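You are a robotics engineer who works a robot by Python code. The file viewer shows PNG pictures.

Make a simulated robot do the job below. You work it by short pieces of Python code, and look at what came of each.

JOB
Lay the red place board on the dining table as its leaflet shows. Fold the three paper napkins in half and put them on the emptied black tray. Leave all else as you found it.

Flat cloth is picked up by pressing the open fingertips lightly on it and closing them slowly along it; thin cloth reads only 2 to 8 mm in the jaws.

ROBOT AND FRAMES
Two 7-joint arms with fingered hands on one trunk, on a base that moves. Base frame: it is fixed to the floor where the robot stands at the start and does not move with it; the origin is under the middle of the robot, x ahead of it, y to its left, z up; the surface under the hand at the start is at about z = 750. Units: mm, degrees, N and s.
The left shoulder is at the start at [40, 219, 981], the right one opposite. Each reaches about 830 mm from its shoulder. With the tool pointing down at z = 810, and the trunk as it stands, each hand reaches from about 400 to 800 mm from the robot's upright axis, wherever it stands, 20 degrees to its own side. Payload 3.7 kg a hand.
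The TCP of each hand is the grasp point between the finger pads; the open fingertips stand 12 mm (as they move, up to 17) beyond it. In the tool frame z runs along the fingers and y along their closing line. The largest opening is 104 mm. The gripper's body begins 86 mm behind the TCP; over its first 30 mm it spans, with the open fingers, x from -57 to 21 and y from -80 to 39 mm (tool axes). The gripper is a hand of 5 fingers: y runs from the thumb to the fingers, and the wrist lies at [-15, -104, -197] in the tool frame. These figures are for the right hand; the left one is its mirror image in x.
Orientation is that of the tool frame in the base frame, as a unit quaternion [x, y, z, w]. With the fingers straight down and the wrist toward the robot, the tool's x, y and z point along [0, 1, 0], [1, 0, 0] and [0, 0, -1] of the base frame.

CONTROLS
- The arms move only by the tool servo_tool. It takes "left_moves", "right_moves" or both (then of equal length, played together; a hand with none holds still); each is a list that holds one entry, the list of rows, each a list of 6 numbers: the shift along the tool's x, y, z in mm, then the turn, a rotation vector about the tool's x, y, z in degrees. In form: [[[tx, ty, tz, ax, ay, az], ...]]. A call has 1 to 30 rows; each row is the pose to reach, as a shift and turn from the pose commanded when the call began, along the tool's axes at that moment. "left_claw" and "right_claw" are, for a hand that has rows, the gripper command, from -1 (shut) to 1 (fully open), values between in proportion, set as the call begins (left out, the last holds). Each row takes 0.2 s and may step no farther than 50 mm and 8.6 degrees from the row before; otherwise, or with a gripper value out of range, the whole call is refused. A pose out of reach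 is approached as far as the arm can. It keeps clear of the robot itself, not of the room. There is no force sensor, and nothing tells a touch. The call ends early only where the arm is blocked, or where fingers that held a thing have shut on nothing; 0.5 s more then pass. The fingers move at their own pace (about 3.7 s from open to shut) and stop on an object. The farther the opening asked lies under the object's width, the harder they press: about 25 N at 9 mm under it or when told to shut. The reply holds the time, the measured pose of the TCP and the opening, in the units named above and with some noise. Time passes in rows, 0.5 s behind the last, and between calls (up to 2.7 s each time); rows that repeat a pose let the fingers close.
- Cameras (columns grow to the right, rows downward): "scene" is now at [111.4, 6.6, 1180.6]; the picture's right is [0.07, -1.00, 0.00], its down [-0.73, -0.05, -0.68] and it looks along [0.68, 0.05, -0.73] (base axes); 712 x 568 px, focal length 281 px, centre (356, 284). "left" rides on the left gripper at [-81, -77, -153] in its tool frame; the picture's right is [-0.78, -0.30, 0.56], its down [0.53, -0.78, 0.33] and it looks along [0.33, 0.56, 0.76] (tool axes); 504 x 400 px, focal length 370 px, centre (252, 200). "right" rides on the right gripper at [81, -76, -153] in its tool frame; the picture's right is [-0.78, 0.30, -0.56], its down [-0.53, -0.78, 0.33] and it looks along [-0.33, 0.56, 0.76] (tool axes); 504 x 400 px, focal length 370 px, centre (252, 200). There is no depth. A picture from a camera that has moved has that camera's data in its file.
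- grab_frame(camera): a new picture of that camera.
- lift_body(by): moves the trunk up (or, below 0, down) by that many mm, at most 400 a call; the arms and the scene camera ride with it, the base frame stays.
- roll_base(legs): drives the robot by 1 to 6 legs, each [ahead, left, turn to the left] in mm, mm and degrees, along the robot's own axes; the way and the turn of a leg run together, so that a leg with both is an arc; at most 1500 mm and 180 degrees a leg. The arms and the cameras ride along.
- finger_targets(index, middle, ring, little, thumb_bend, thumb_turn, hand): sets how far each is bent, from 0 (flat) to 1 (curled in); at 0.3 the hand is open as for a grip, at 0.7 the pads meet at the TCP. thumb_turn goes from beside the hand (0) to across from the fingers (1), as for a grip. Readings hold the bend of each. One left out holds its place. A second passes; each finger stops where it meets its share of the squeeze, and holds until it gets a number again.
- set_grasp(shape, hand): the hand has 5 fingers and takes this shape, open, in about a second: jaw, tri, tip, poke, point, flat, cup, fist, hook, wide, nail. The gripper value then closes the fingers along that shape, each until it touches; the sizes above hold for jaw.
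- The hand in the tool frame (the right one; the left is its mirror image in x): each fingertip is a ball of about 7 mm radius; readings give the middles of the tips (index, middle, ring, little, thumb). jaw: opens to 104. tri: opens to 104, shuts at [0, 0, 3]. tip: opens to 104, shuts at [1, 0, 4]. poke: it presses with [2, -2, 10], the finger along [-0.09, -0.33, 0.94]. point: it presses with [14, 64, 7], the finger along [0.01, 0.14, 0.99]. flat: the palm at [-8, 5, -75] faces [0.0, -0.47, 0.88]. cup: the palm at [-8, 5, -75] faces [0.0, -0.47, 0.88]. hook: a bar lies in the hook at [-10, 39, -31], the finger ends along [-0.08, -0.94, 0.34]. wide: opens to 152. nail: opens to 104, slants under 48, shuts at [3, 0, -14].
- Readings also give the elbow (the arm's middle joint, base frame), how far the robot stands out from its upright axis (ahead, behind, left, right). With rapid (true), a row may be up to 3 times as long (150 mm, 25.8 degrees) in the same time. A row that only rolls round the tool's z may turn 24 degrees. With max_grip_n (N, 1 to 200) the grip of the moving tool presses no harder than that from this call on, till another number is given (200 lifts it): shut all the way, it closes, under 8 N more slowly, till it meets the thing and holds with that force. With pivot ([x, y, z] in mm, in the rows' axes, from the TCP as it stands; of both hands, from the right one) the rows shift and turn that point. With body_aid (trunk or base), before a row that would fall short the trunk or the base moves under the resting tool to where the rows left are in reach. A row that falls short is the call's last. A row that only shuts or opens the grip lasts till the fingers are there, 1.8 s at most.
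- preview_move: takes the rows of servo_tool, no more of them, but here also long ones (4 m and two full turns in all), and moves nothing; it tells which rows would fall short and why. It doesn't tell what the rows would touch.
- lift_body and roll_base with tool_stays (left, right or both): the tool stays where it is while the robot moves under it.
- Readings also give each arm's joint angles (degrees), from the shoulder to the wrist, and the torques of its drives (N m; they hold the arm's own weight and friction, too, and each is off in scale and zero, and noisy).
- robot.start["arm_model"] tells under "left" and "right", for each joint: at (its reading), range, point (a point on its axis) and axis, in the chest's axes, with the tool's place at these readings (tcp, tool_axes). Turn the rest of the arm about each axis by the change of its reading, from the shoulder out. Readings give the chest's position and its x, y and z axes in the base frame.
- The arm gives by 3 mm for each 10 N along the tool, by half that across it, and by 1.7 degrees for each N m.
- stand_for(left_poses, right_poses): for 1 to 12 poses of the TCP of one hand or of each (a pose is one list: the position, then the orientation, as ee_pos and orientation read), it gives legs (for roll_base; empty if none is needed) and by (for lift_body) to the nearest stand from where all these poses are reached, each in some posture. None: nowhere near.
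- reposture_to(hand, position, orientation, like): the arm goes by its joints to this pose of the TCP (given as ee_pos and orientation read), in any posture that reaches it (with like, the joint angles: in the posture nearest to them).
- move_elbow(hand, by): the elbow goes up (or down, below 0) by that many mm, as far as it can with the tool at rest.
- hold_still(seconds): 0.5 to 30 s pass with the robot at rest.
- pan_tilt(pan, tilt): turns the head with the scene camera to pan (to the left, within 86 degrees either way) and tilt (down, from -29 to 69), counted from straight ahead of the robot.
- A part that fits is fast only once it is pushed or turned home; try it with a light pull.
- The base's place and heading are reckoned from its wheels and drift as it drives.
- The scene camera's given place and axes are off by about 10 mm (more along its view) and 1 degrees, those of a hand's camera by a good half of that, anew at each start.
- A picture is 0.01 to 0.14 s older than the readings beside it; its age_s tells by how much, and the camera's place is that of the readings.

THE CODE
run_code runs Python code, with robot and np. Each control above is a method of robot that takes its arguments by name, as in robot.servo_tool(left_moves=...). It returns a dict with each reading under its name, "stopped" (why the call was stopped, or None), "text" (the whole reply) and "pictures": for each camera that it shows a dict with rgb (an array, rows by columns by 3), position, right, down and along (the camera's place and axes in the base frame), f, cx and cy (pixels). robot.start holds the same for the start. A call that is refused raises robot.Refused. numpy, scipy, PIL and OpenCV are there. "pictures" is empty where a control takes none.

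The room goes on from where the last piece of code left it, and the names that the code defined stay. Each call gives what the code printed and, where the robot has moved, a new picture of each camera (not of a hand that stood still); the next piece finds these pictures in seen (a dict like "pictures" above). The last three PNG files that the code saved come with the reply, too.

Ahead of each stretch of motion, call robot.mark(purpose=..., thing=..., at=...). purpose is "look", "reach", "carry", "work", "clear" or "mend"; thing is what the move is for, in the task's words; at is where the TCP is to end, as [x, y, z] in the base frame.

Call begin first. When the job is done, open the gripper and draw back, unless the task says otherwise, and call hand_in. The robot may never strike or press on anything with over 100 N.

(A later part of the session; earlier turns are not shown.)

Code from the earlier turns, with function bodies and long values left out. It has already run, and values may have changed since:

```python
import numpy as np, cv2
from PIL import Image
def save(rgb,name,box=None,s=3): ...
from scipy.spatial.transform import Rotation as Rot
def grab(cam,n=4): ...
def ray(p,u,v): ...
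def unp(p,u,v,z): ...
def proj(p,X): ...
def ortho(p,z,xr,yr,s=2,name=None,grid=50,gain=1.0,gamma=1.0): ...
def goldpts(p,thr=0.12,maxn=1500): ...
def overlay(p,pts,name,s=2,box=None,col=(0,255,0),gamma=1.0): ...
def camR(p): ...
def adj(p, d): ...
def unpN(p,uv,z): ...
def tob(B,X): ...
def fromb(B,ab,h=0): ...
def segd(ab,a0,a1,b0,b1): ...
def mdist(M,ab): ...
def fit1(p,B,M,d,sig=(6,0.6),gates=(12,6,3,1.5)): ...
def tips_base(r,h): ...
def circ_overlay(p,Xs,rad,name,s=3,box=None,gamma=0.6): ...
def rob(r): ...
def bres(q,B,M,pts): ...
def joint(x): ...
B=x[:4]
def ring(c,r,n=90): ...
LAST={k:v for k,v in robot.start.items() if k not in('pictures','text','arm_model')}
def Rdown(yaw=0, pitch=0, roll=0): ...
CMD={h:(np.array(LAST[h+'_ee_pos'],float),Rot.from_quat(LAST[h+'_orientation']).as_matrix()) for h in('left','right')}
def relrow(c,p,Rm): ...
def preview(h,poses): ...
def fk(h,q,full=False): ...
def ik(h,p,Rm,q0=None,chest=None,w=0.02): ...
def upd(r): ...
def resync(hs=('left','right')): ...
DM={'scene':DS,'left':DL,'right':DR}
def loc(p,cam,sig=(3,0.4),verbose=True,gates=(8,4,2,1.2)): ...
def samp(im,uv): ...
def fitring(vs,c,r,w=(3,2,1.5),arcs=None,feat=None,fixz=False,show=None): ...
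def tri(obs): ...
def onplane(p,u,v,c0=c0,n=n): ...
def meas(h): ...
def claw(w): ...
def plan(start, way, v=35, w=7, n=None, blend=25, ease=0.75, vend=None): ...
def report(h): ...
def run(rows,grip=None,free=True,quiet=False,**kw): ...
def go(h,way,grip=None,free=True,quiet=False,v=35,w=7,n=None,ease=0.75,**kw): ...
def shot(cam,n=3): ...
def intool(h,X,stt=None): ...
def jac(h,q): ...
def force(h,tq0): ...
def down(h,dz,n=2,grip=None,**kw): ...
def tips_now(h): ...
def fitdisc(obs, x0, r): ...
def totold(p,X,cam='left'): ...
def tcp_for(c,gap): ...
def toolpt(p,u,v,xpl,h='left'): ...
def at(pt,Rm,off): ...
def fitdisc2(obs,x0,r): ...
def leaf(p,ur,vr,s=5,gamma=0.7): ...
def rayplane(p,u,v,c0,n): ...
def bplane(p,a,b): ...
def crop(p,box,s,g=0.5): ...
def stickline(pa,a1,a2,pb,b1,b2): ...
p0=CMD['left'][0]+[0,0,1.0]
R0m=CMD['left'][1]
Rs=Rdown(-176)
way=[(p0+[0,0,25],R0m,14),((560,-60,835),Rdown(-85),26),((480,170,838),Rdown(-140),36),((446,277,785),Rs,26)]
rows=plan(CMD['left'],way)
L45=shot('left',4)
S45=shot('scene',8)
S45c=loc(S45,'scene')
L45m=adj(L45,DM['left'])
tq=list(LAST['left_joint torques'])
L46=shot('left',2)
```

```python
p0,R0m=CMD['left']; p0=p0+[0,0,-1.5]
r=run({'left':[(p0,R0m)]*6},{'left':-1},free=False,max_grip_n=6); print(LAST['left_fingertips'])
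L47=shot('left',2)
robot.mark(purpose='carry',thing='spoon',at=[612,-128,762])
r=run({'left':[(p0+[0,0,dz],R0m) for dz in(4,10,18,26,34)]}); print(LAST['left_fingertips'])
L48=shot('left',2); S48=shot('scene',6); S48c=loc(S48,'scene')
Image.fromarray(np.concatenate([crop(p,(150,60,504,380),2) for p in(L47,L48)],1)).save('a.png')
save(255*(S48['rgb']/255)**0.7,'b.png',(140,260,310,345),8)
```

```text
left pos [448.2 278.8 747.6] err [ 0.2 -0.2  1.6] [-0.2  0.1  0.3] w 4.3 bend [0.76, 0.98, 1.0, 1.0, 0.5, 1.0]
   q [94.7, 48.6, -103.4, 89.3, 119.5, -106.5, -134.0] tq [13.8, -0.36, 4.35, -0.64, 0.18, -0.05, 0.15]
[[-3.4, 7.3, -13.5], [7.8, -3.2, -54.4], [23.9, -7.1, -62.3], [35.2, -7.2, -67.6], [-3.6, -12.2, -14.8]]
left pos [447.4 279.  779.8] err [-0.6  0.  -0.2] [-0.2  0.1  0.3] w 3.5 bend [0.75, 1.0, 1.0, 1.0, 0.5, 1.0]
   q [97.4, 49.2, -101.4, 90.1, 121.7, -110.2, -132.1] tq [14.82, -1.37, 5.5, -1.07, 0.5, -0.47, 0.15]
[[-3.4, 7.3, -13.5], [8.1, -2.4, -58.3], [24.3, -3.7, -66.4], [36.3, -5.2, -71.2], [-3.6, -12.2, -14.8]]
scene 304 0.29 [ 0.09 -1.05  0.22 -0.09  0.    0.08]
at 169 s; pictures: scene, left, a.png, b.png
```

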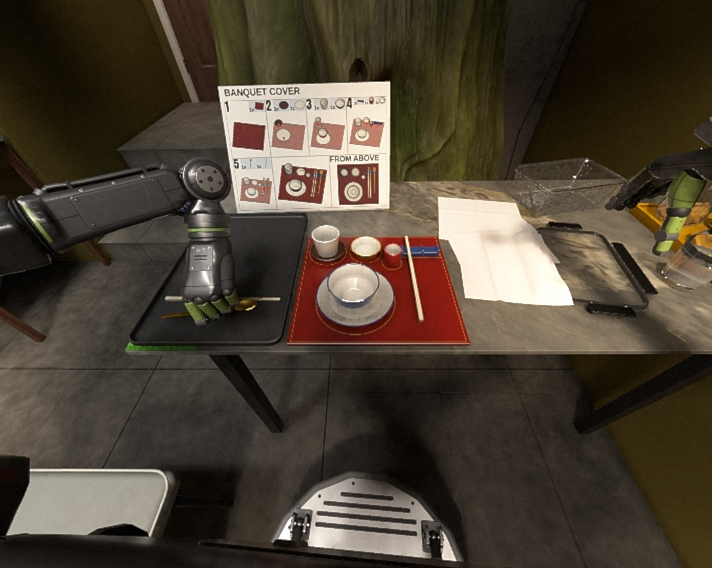

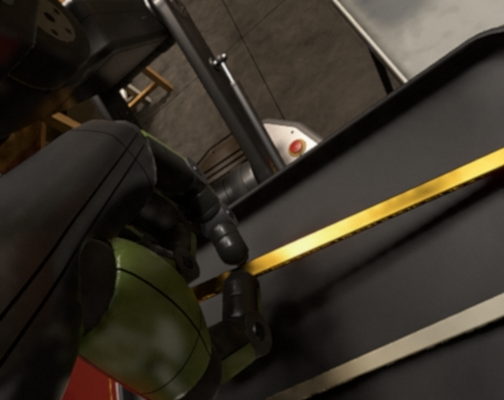

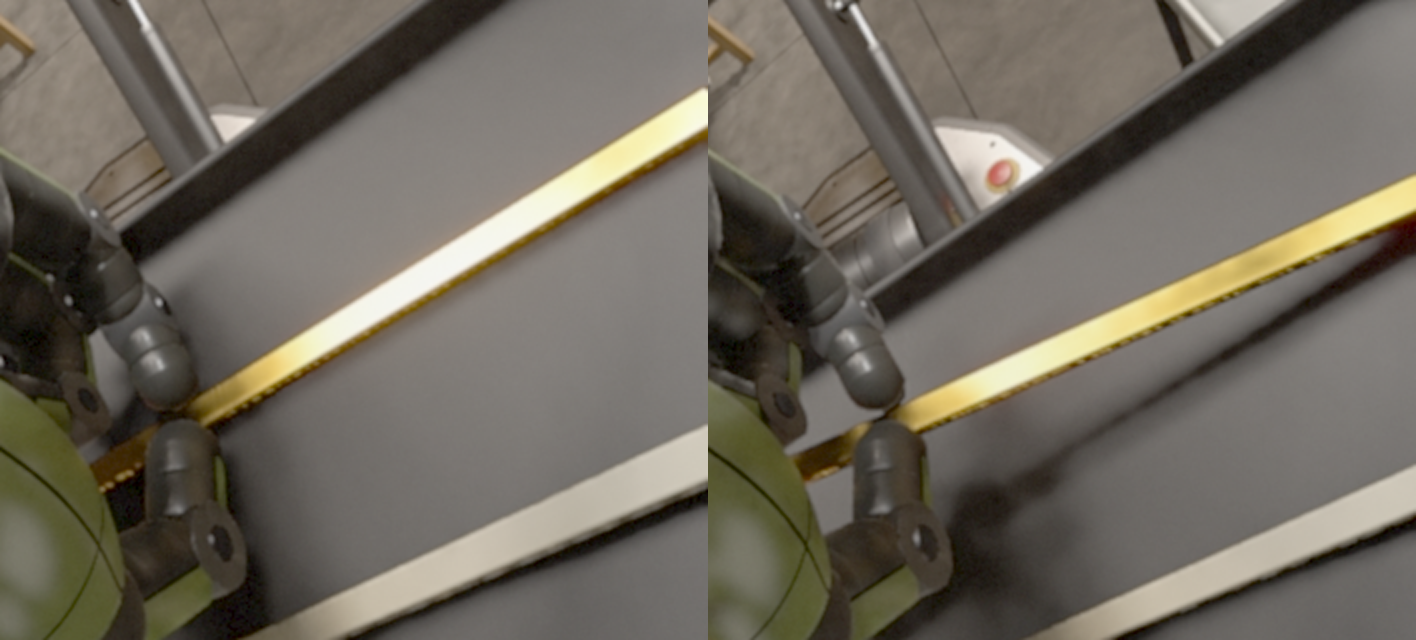

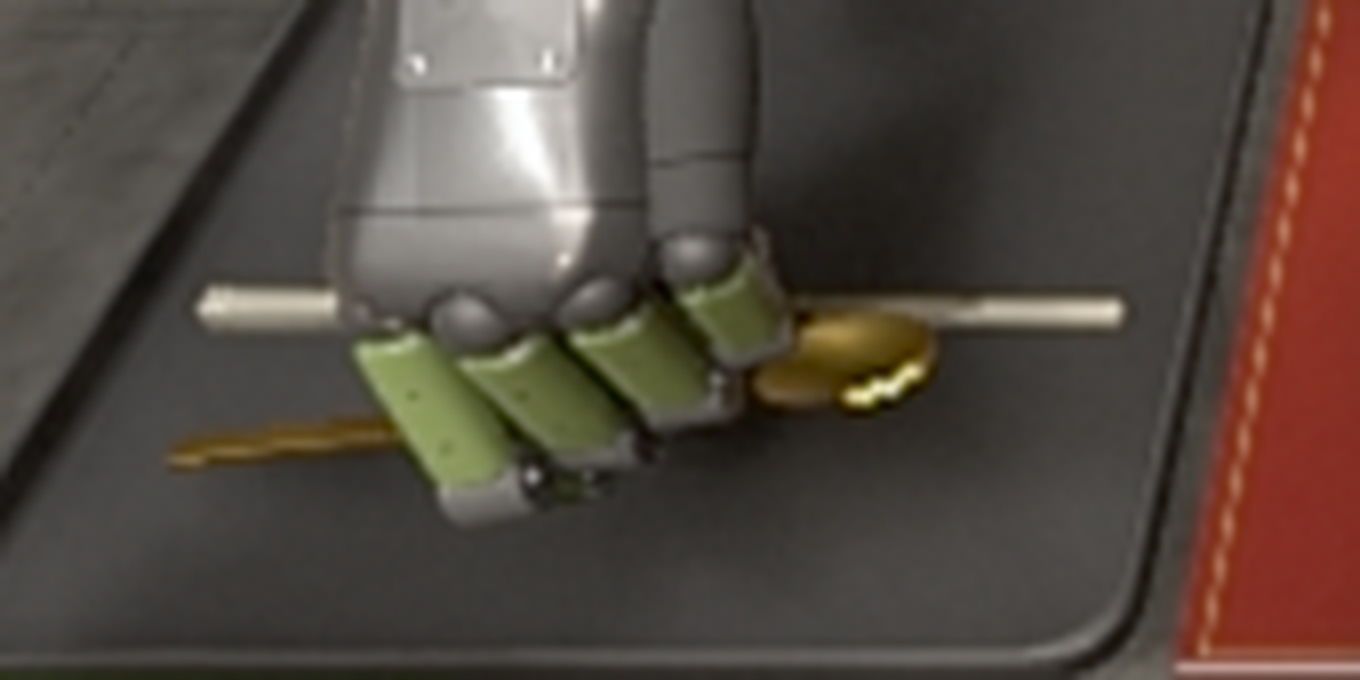

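```python
L48m=adj(L48,DM['left'])
o1,n1=bplane(L48m,(150+(900-708)/2,60+418/2),(150+(1410-708)/2,60+197/2)); o2,n2=bplane(S48c,(161.3,317.5),(140+385/8,260+432/8))
d=np.cross(n1,n2); s=np.linalg.norm(d); d/=s; d*=np.sign(d[1]); o,dd=ray(S48c,161.3,317.5); E=o+dd*((o1-o)@n1)/(dd@n1)
print(E,d,np.degrees(np.arcsin(s)),'tilt',np.degrees(np.arcsin(d[2])),'yaw',np.degrees(np.arctan2(-d[0],d[1])))
```

```text
[442.6121239  394.89141338 763.04452653] [-0.03634737  0.97412884 -0.22305129] 66.0047239654757 tilt -12.888313269391176 yaw 2.1368682842307996
at 169 s; pictures: none, as the robot has not moved
```

```python
p0,R0m=CMD['left']
r=run({'left':[(p0+[0,0,dz],R0m) for dz in(6,14)]},quiet=True); print(LAST['left_fingertips'])
L49=shot('left',2)
Image.fromarray(np.concatenate([crop(p,(150,60,504,380),2) for p in(L48,L49)],1)).save('a.png')
```

```text
[[-3.4, 7.3, -13.5], [8.1, -2.4, -58.3], [24.3, -3.7, -66.4], [36.3, -5.2, -71.2], [-3.6, -12.2, -14.8]]
at 170 s; pictures: scene, left, a.png
```

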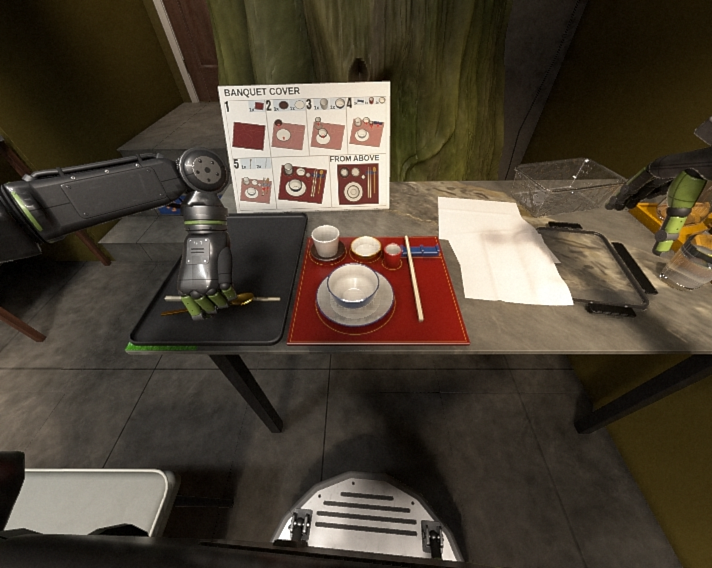

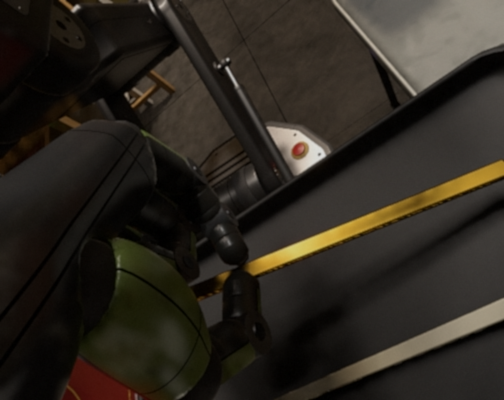

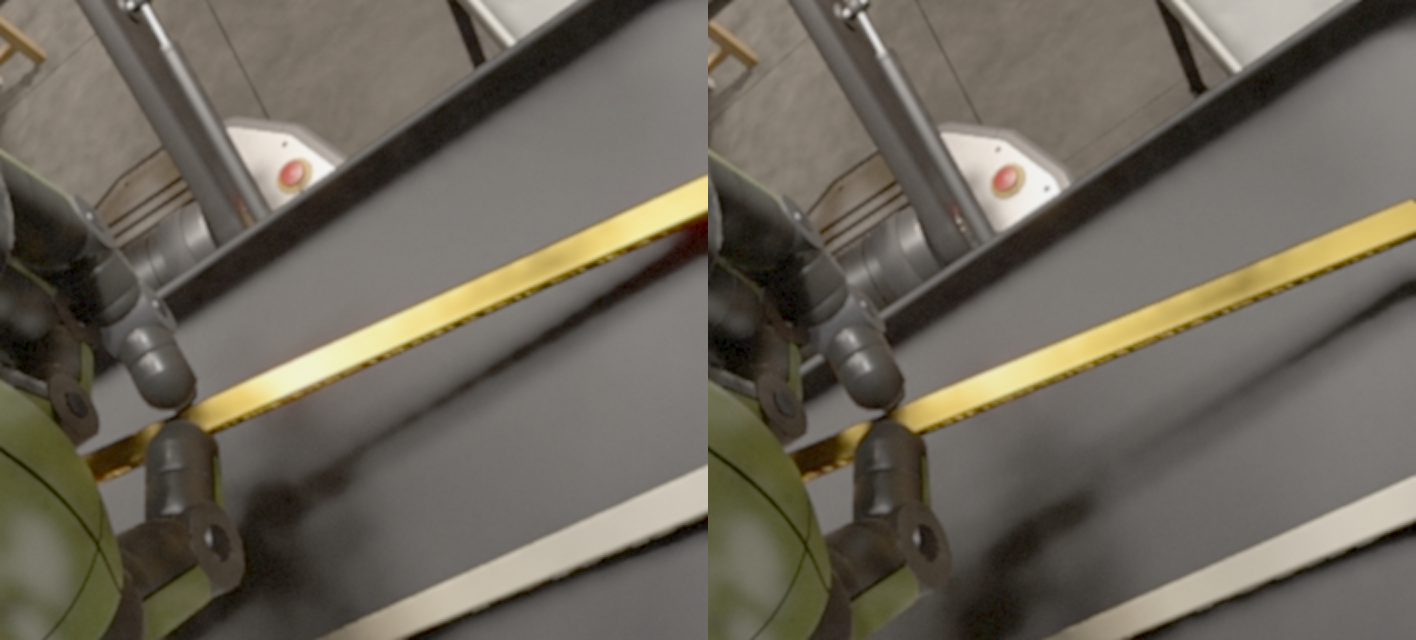

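```python
G=fromb(B,[38.6,-129]); Rq=Rdown(-84.5); pin=np.array([-3.5,-2.4,0])
t=at(G,Rq,pin)+[-4.4,0.8,0]; print(t)
way=[((452,270,835),Rs,18),((490,150,858),Rdown(-140),32),((t[0]-20,t[1]+40,852),Rdown(-90),34),((t[0]-3,t[1],815),Rq,22)]
rows=plan(CMD['left'],way); print(len(rows),preview('left',rows).split('\n')[0])
r=run({'left':rows}); print(LAST['left_fingertips'])
L50=shot('left',3); S50=shot('scene',6); S50c=loc(S50,'scene'); L50c=loc(L50,'left')
save(255*(S50['rgb']/255)**0.7,'a.png',(380,195,490,325),8)
save(255*(L50['rgb']/255)**0.6,'b.png',(150,60,504,380),3)
```

```text
[ 611.9964448  -127.33017223  759.61839991]
19 every row is in reach
left pos [ 609.3 -127.9  813.6] err [ 0.3 -0.6 -1.4] [ 0.  -0.2 -0.2] w 3.1 bend [0.76, 1.0, 1.0, 1.0, 0.5, 1.0]
   q [100.5, -2.0, -106.0, 49.5, 133.6, -55.6, -44.4] tq [19.65, 0.99, 5.07, -3.21, 0.41, 0.54, 0.13]
[[-2.9, 7.2, -14.9], [7.7, -3.6, -59.6], [24.3, -3.7, -66.4], [36.3, -5.2, -71.2], [-2.4, -12.4, -14.2]]
scene 332 0.3 [ 0.74 -0.89  0.25 -0.07 -0.07  0.12]
left 64 0.03 [-2.94  0.08 -0.06 -0.02 -0.21  0.04]
at 174 s; pictures: scene, left, a.png, b.png
```

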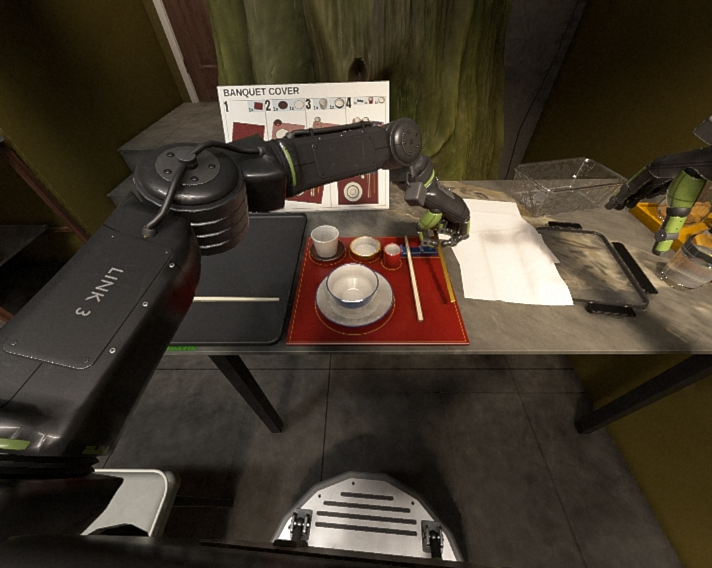

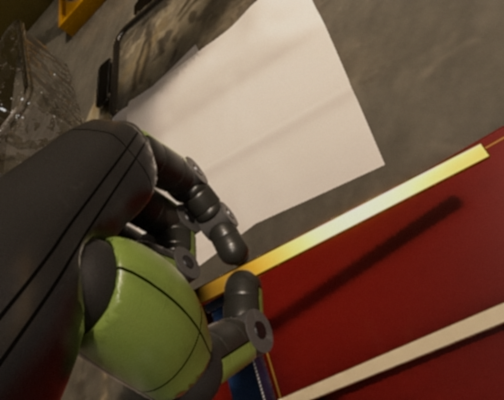

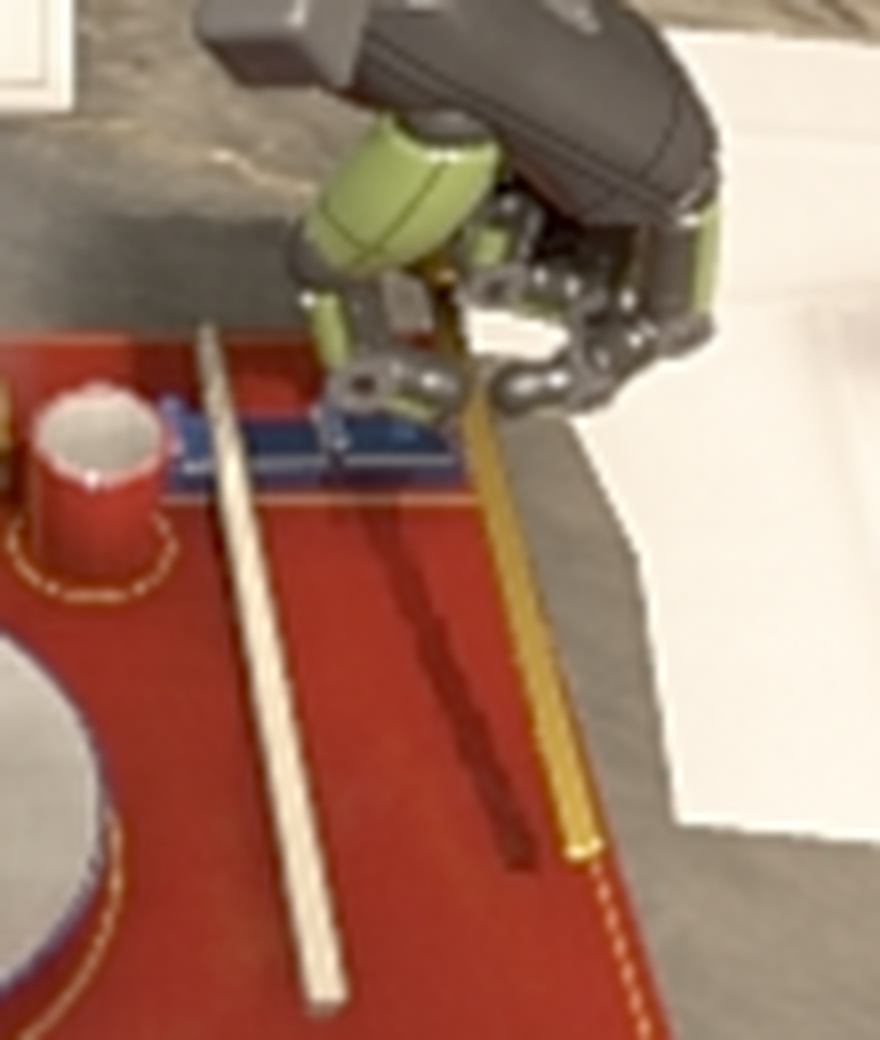

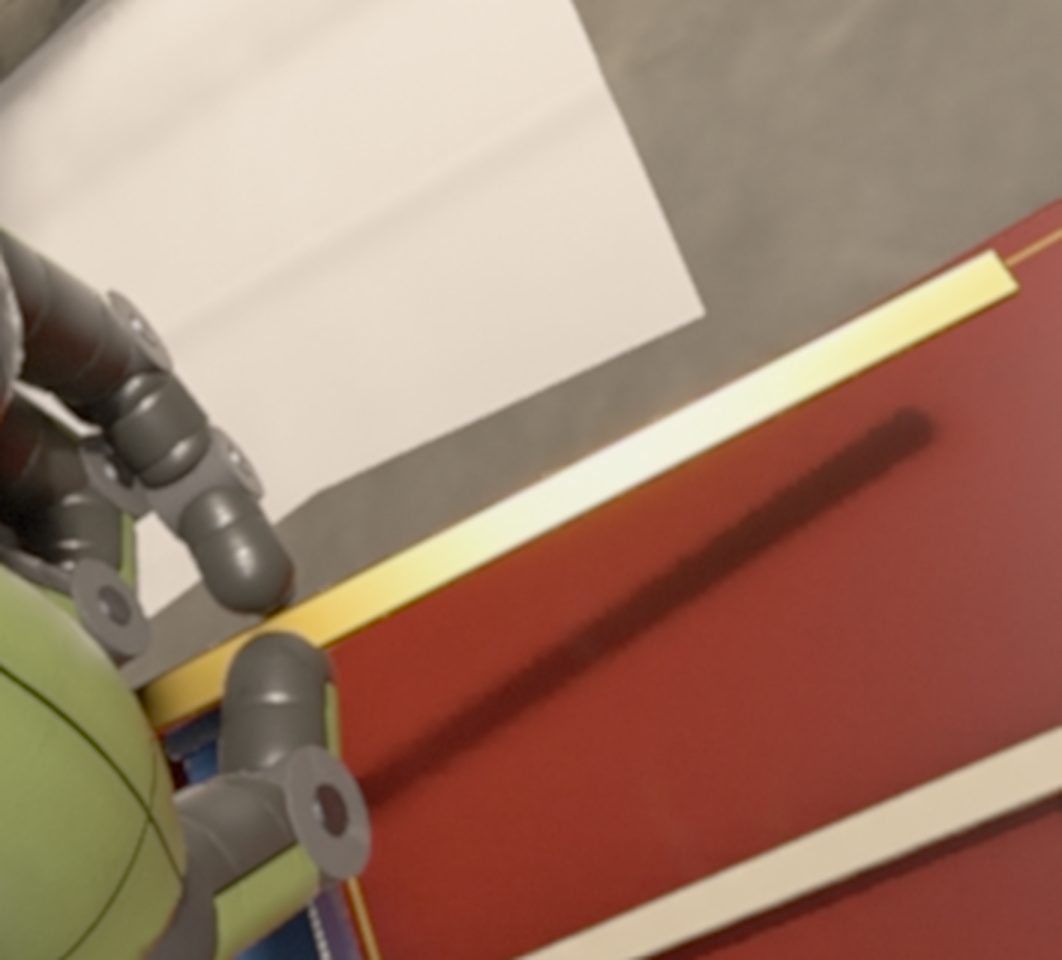

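```python
L50['d']=DM['left']+np.array([-3.2,3.0,2.0,0.38,-0.08,-0.2]); L50c=adj(L50,L50['d'])
E,e=tri([(L50c,485,149.3),(S50c,452.8,301.9)]); print(E,e,tob(B,E))
pm_,Rm_=meas('left'); off=totold(L50,pm_)-pm_; Pn=pm_-off+Rm_@np.array([-2.7,-2.6,-10]); print(Pn,tob(B,Pn),np.linalg.norm(Pn-E))
ub=(150+330/3,60+617/3)
for z in (780,785,790,795): print(z,tob(B,unp(L50c,485,149.3,z)).round(1),tob(B,unp(S50c,452.8,301.9,z)).round(1))
for z in (818,821,824): print(z,tob(B,unp(L50c,*ub,z)).round(1),tob(B,unp(S50c,380+480/8,195+420/8,z)).round(1))
# check of this view against the first chopstick
print(tob(B,unp(L50c,150+800/3,60+875/3,771)),tob(B,unp(S50c,380+300/8,195+850/8,770)))
```

```text
[ 496.15384643 -144.56116753  786.97895587] [array([0.7, 0.9]), array([ 0.3, -0.1])] [ -78.94703049 -139.16393359]
[ 610.69154192 -125.96651478  823.14292354] [  36.62186086 -128.74874511] 121.54208060893117
780 [ -80.4 -142.9] [ -73.5 -141.6]
785 [ -79.4 -140.6] [ -77.5 -139.5]
790 [ -78.3 -138.3] [ -81.6 -137.4]
795 [ -77.3 -136.1] [ -85.6 -135.3]
818 [  28.6 -130.2] [  36.6 -132. ]
821 [  27.1 -128.7] [  33.1 -130.7]
824 [  25.6 -127.3] [  29.5 -129.4]
[ -8.77208395 -78.1526967 ] [-63.25446775 -79.51915438]
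at 174 s; pictures: none, as the robot has not moved
```

```python
Rq=Rdown(-84.5-5.2); pin=np.array([-2.7,-2.6,0]); ce=meas('left')[0]-CMD['left'][0]
def tp(a,b,z): 
    q=at(fromb(B,[a,b])+off-ce*[1,1,0],Rq,pin); q[2]=z; return q
tq=list(LAST['left_joint torques'])
r=go('left',[(tp(45,-129.3,797),Rq,10),(tp(45.3,-129.3,789),Rq,7),(tp(48.7,-129.3,775),Rq,8),(tp(50.3,-129.3,763),Rq,6)],free=False); print(force('left',tq),LAST['left_fingertips'])
L51=shot('left',3); S51=shot('scene',6); S51c=loc(S51,'scene'); L51c=loc(L51,'left')
save(255*(S51['rgb']/255)**0.7,'a.png',(380,205,490,335),8)
ortho(L51c,768,(440,720),(-190,-30),4,'b.png',gamma=0.6)
```

```text
left pos [ 622.4 -127.7  764.3] err [-0.1 -0.4  1.3] [-0.1 -0.   0.2] w 3.1 bend [0.75, 1.0, 1.0, 1.0, 0.5, 1.0]
   q [89.4, -6.3, -94.0, 36.9, 122.2, -62.9, -54.5] tq [17.79, -1.09, 3.28, -0.46, 0.31, 0.48, 0.14]
[0.85629577 3.70593431 7.40670958] [[-3.0, 7.0, -13.3], [7.7, -3.6, -59.6], [24.3, -3.7, -66.4], [36.3, -5.2, -71.2], [-2.5, -11.6, -15.9]]
scene 328 0.35 [ 0.42 -1.18  0.1  -0.1  -0.05  0.09]
left 382 0.03 [-0.27 -0.37  0.03  0.01 -0.01 -0.05]
at 176 s; pictures: scene, left, a.png, b.png
```

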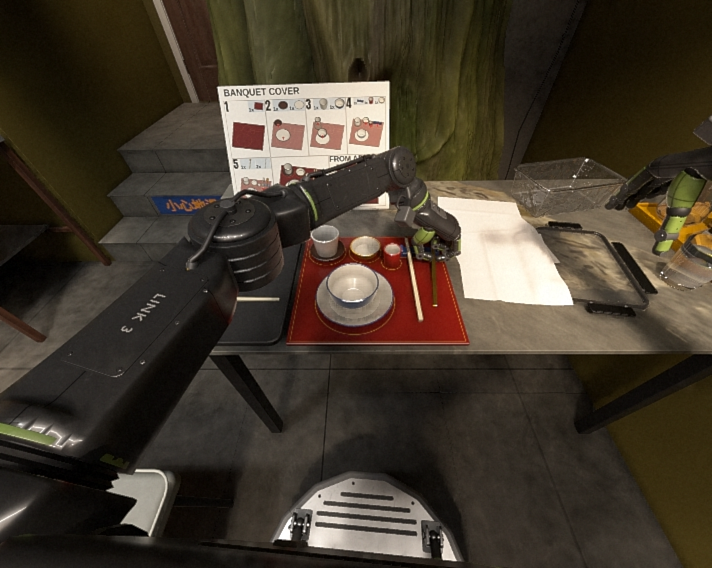

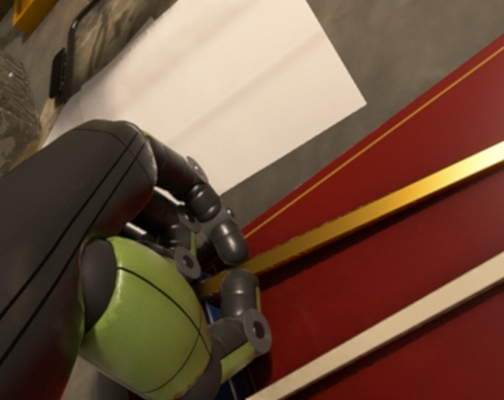

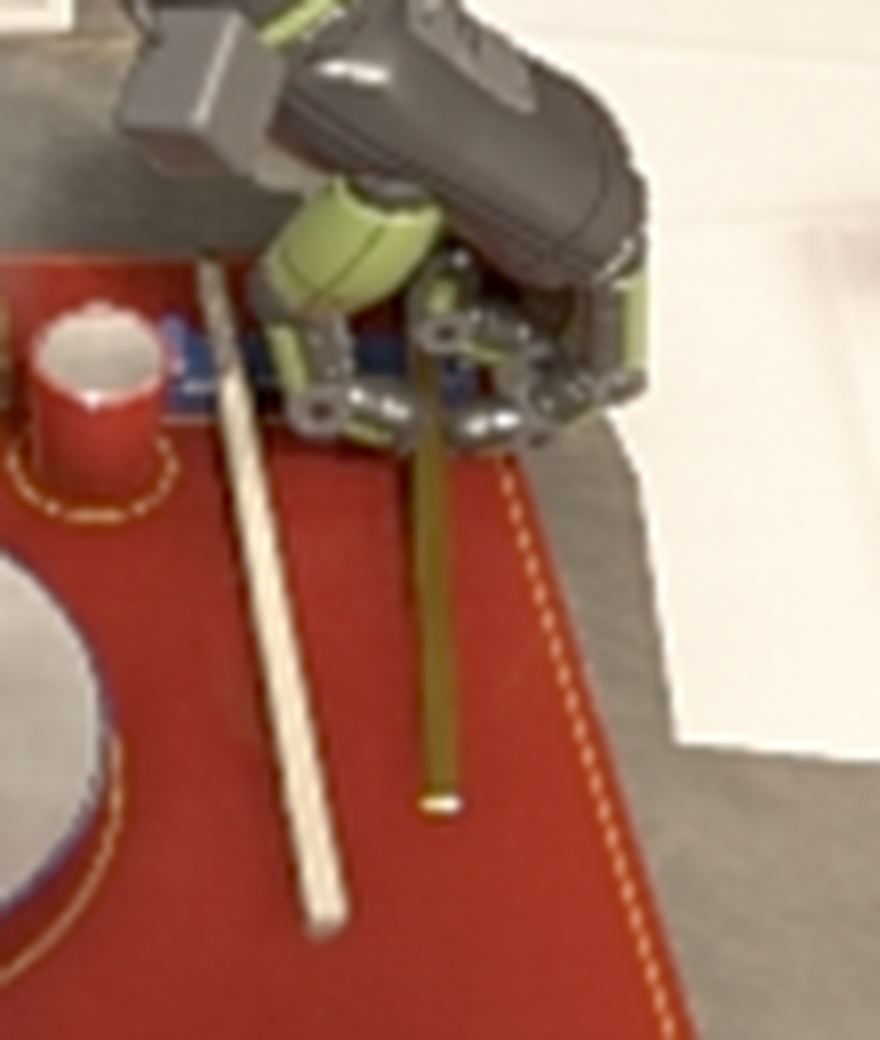

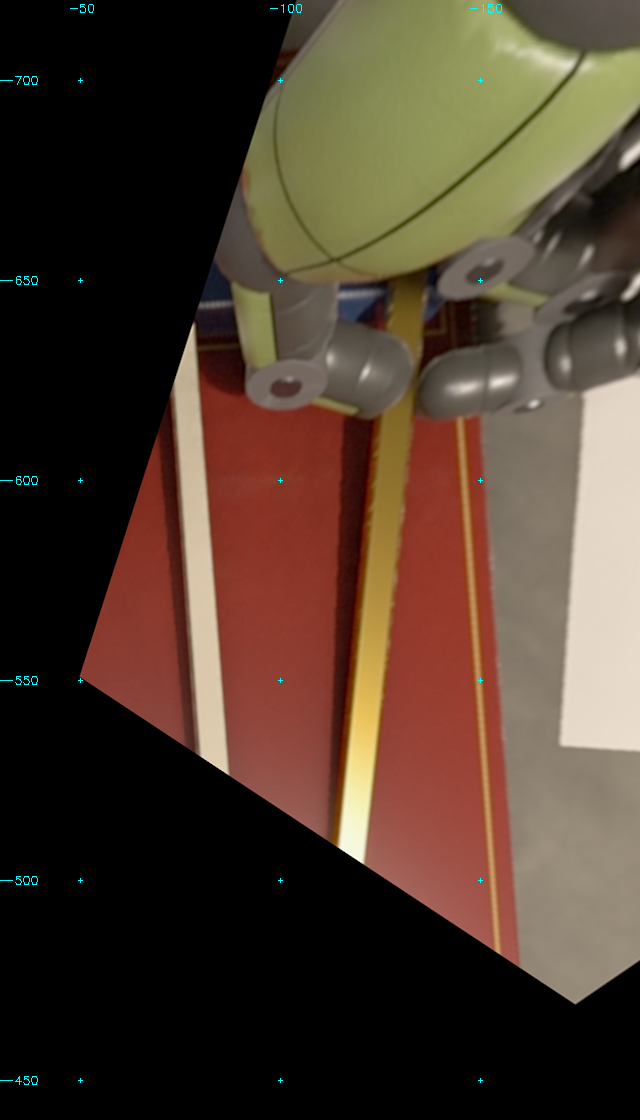

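```python
e1=tob(B,unp(S51c,435,305,763.5)); e2=tob(B,unp(S51c,433.5,263.8,773)); print(e1,e2)
ang=np.degrees(np.arctan2(e2[1]-e1[1],e2[0]-e1[0])); print(ang)
def turn_about(h,pt,deg,shift=(0,0,0)):
    p0,R0m=CMD[h]; Q=Rot.from_euler('z',deg,degrees=True).as_matrix(); c=p0+R0m@np.asarray(pt,float); return c+Q@(p0-c)+np.asarray(shift,float),Q@R0m
bp=e2[1]+np.tan(np.radians(ang))*(50-e2[0]); print('pinch b',bp)
pA,RA=turn_about('left',pin,-ang,(0,-129.3-bp,2.2))
r=run({'left':plan(CMD['left'],[(pA,RA)],n=5)},free=False)
S52=shot('scene',6); S52c=loc(S52,'scene')
save(255*(S52['rgb']/255)**0.7,'a.png',(380,205,490,335),8)
```

```text
[ -67.54746543 -112.95773642] [  36.80177443 -127.1985518 ]
-7.771296897258292
pinch b -128.99974837695586
left pos [ 622.3 -127.8  764.7] err [-0.5 -0.6 -0.5] [ 0.2 -0.2  0.1] w 3.5 bend [0.76, 1.0, 1.0, 1.0, 0.5, 1.0]
   q [89.9, -2.6, -94.0, 45.9, 115.7, -57.0, -41.0] tq [20.4, 0.46, 4.99, -0.7, 0.46, 0.56, 0.13]
scene 324 0.3 [ 0.11 -1.47  0.24 -0.13 -0.    0.05]
at 178 s; pictures: scene, left, a.png
```

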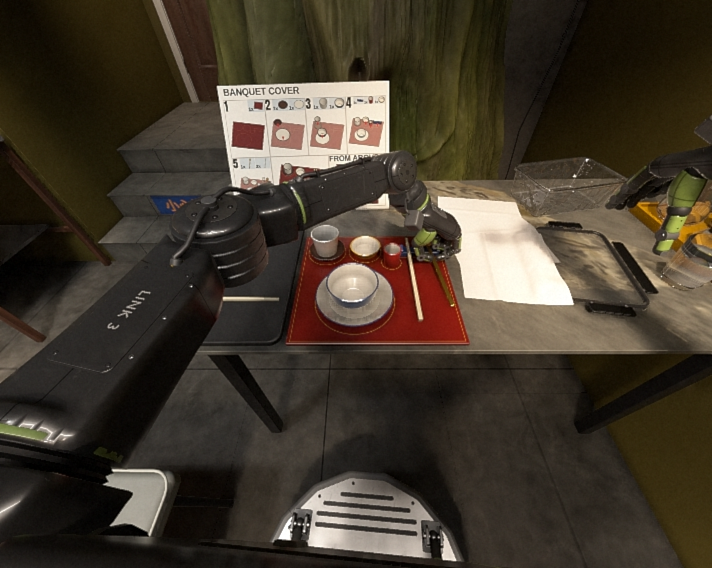

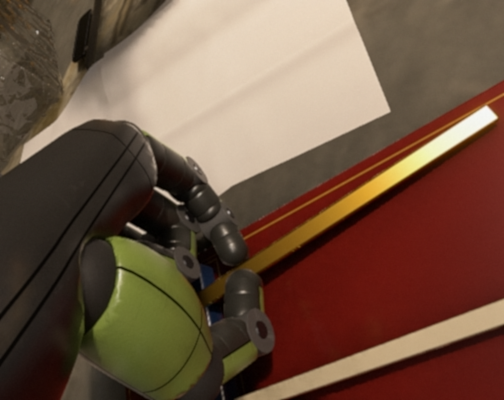

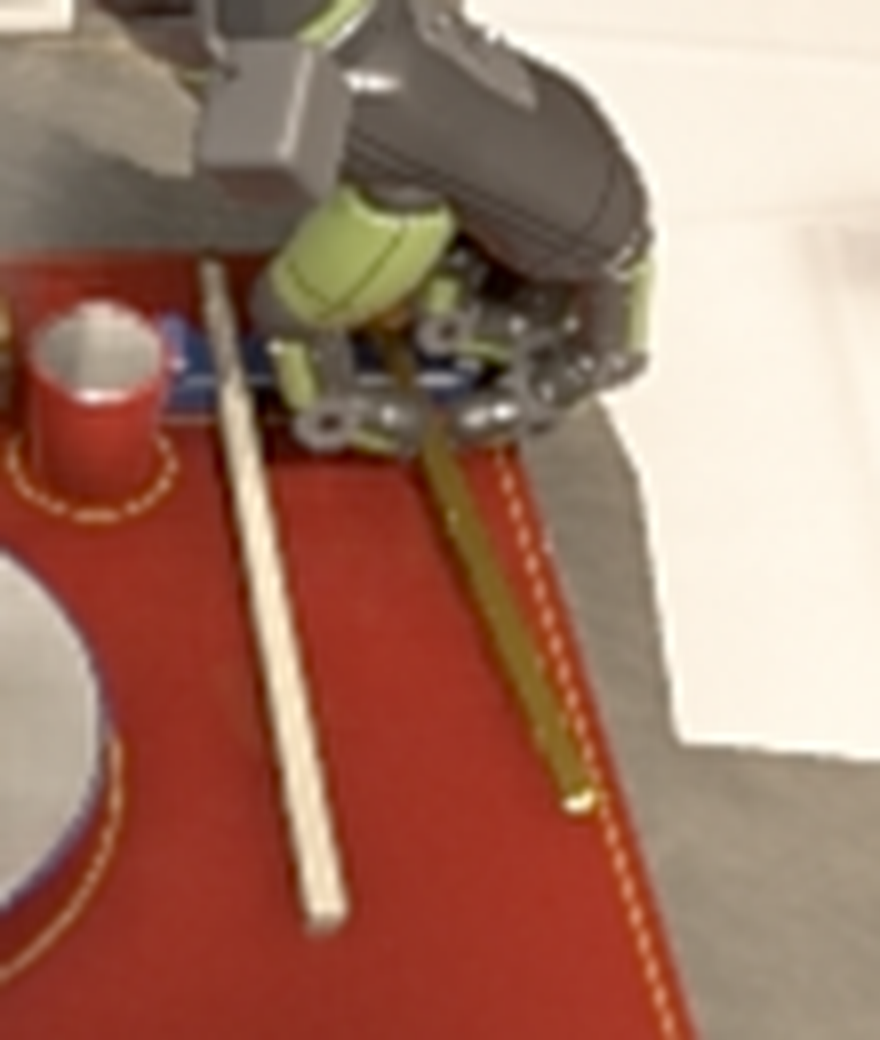

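```python
e1=tob(B,unp(S52c,380+577/8,205+797/8,763.5)); e2=tob(B,unp(S52c,380+445/8,205+470/8,773)); print(e1,e2)
ang=np.degrees(np.arctan2(e2[1]-e1[1],e2[0]-e1[0])); bp=e2[1]+np.tan(np.radians(ang))*(50-e2[0]); print(ang,bp)
pA,RA=turn_about('left',pin,-ang,(0,np.clip(-129.3-bp,-2,2),0))
r=run({'left':plan(CMD['left'],[(pA,RA)],n=5)},free=False)
S53=shot('scene',6); S53c=loc(S53,'scene')
save(255*(S53['rgb']/255)**0.7,'a.png',(380,205,490,335),8)
```

```text
[ -67.22716475 -145.52167825] [  36.20740533 -131.6553251 ]
7.635500727929874 -129.80630123431723
left pos [ 621.7 -127.6  765. ] err [-0.8 -0.5 -0.2] [-0.   0.1 -0.1] w 3.5 bend [0.76, 1.0, 1.0, 1.0, 0.5, 1.0]
   q [88.4, -5.9, -90.4, 37.5, 118.2, -64.0, -53.2] tq [20.8, -0.23, 4.07, -0.37, 0.47, 0.5, 0.23]
scene 324 0.31 [ 0.13 -1.34  0.28 -0.11 -0.01  0.06]
at 179 s; pictures: scene, left, a.png
```

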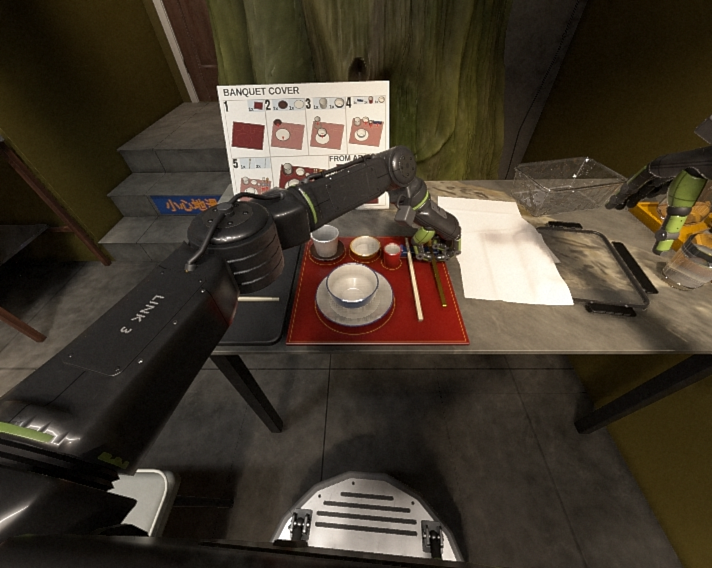

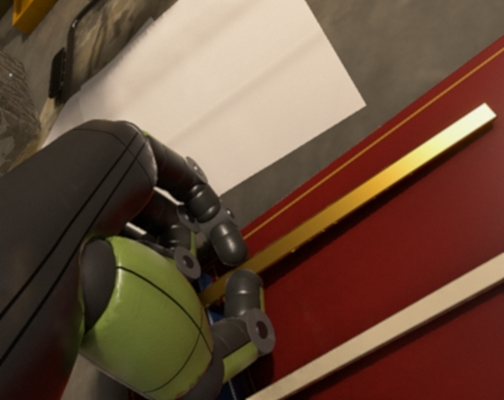

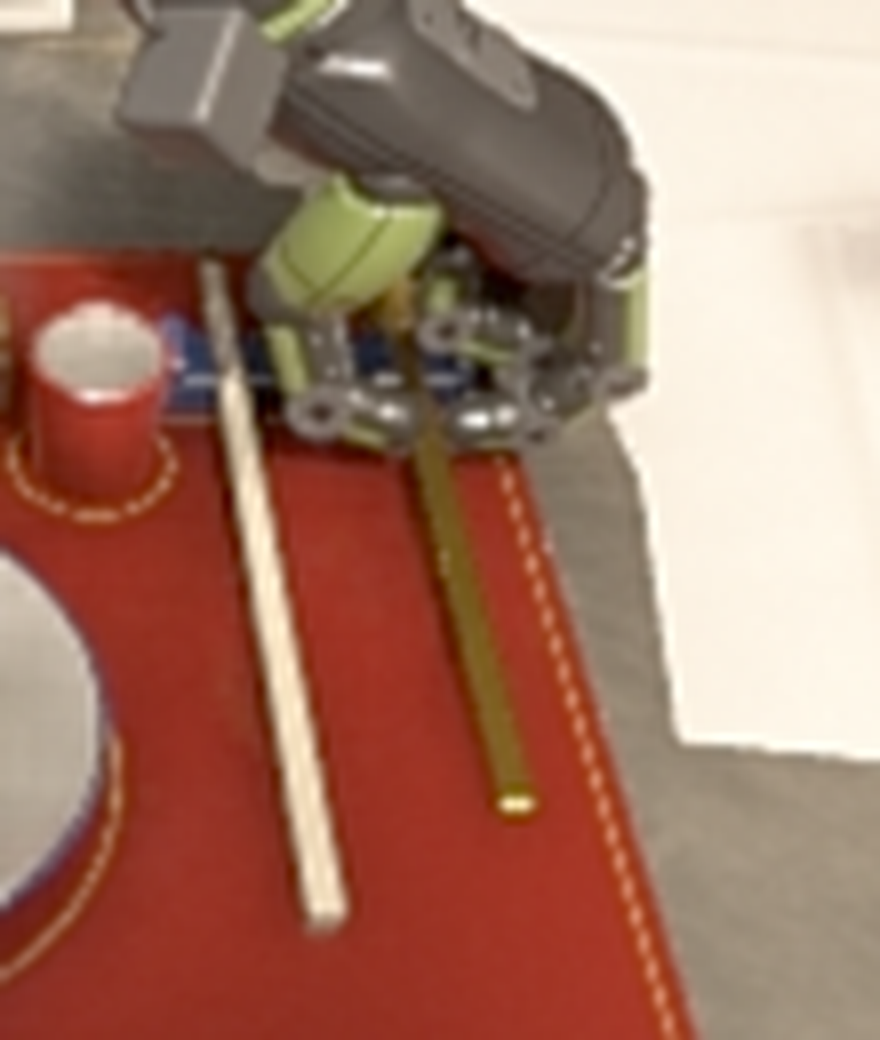

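```python
p0,R0m=CMD['left']
robot.mark(purpose='clear',thing='spoon',at=[612,-115,835])
r=run({'left':[(p0,R0m)]*4},{'left':claw(17)},free=False,quiet=True,max_grip_n=200); print(LAST['left_width'])
r=go('left',[(p0+[0,0,22],R0m,12),((605,-105,835),Rdown(-90),26)],quiet=True,ease=0.5)
robot.mark(purpose='reach',thing='far chopstick',at=[494,318,748])
Rs=Rdown(-176.5)
way=[((530,170,838),Rdown(-140),40),((494,316,785),Rs,28)]
rows=plan(CMD['left'],way,ease=0.6); print(len(rows),preview('left',rows+[((494,316,747),Rs)]).split('\n')[0])
r=run({'left':rows}); print(LAST['left_fingertips'],LAST['left_elbow'])
L54=shot('left',4); S54=shot('scene',8); S54c=loc(S54,'scene'); L54m=adj(L54,DM['left'])
ortho(L54m,763,(440,560),(200,460),5,'a.png',gamma=0.6)
ortho(S54c,772,(440,720),(-170,-10),4,'b.png',gamma=0.7)
```

```text
17.6
14 every row is in reach
left pos [493.7 317.  785.3] err [-0.3  1.   0.3] [-0.2 -0.  -0.1] w 17.6 bend [0.73, 0.93, 0.95, 0.96, 0.5, 1.0]
   q [101.9, 44.2, -109.9, 74.4, 121.3, -112.8, -146.3] tq [15.85, -1.83, 5.12, -1.72, 0.3, -0.58, 0.2]
[[-3.1, 16.3, -13.6], [9.6, -4.2, -47.4], [24.9, -7.6, -55.5], [35.7, -7.9, -61.4], [-2.9, -15.0, -15.4]] [332.1, 427.1, 1023.8]
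scene 302 0.3 [-0.22 -0.96  0.34 -0.08  0.03  0.09]
at 185 s; pictures: scene, left, a.png, b.png
```

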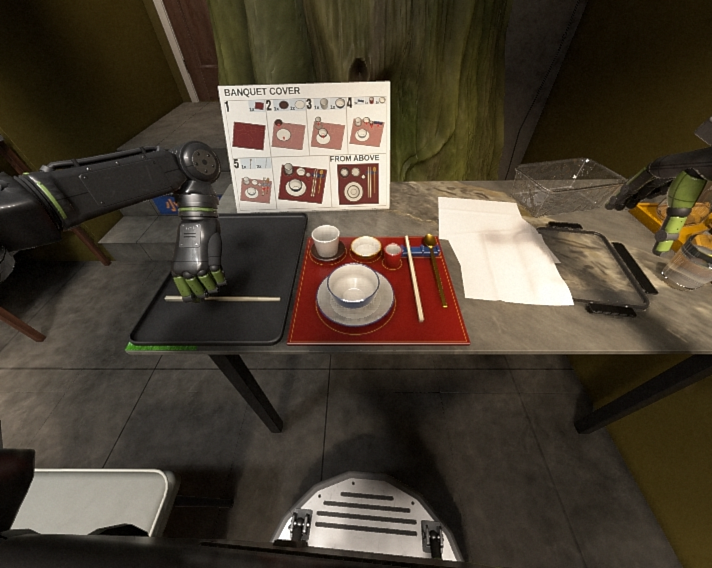

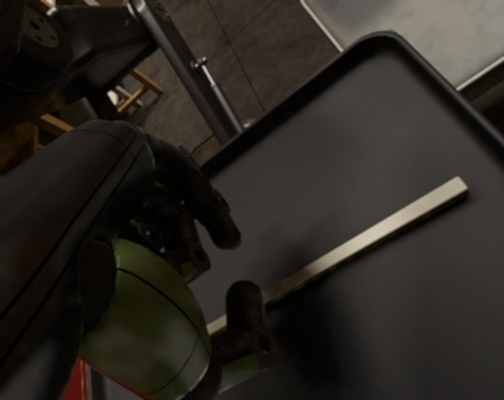

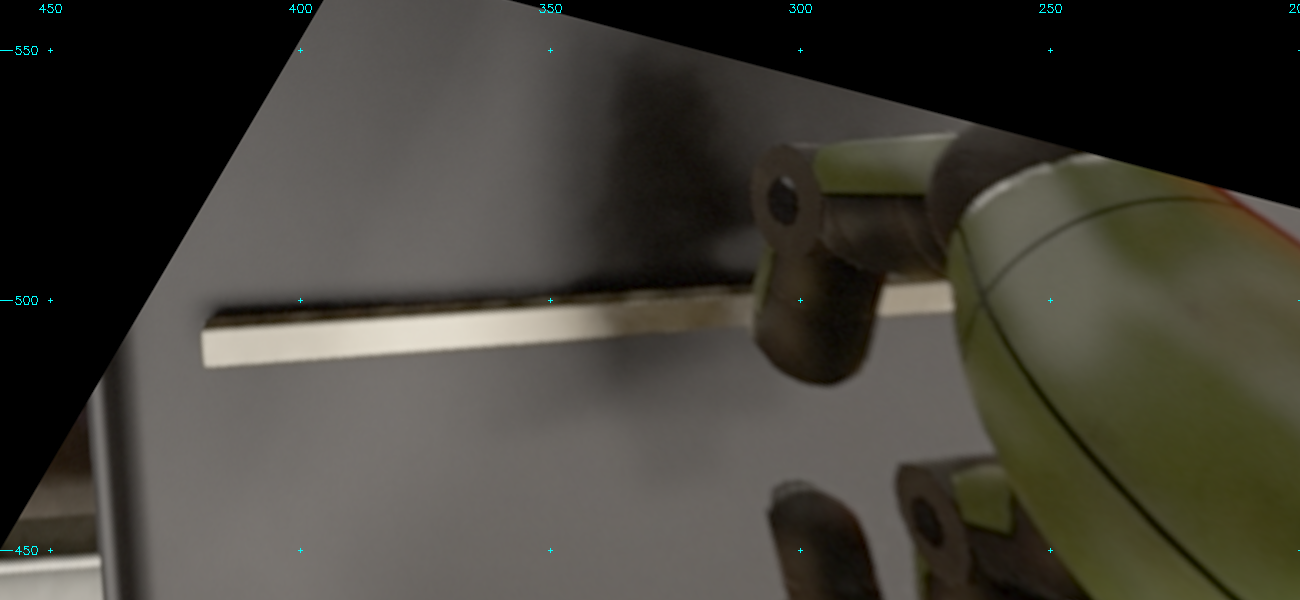

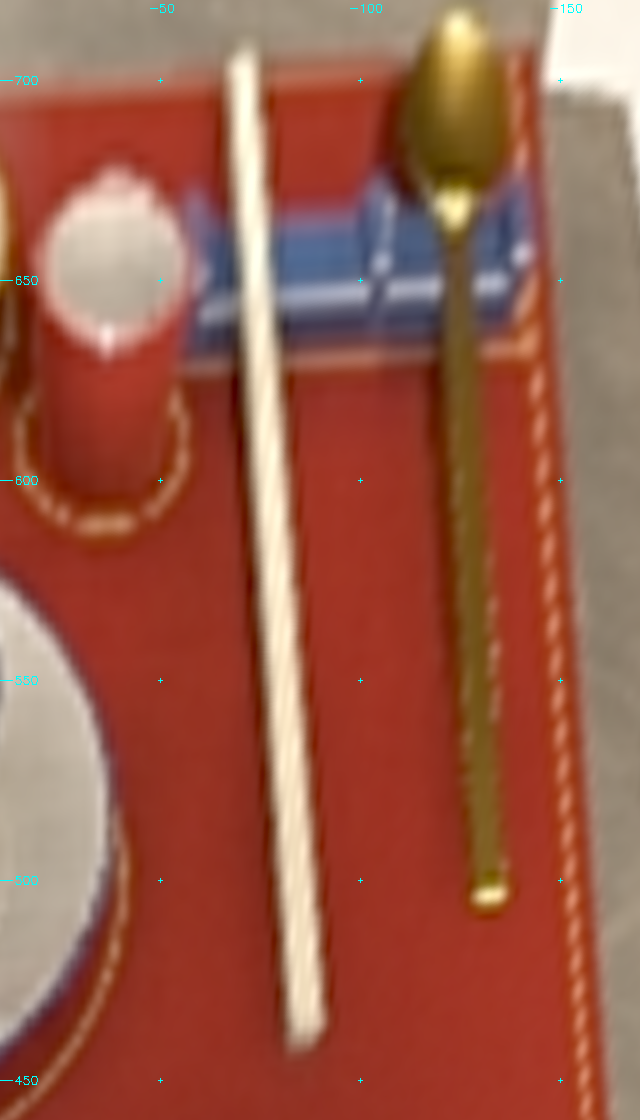

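```python
print(CMD['left'][0], meas('left')[0])
print([k for k in LAST.keys()])
Lc=shot('left',4); Sc=shot('scene',4)
save(Lc['rgb'],'a.png',None,2); save(Sc['rgb'],'b.png',None,2)
```

```text
[493.91 316.3  785.09] [493.7 317.  785.3]
['stopped', 'time_s', 'left_ee_pos', 'left_orientation', 'left_width', 'left_shape', 'left_bend', 'left_fingertips', 'left_joint angles', 'left_joint torques', 'left_elbow', 'right_ee_pos', 'right_orientation', 'right_width', 'right_shape', 'right_bend', 'right_fingertips', 'right_joint angles', 'right_joint torques', 'right_elbow', 'trunk travel left (down, up)', 'robot x, y, heading', 'stands out', 'chest position', 'chest axes', 'head pan, tilt', "left joints allow a turn about the tool's z of", 'stopped in row 4 (left hand)', "right joints allow a turn about the tool's z of"]
at 185 s; pictures: a.png, b.png
```

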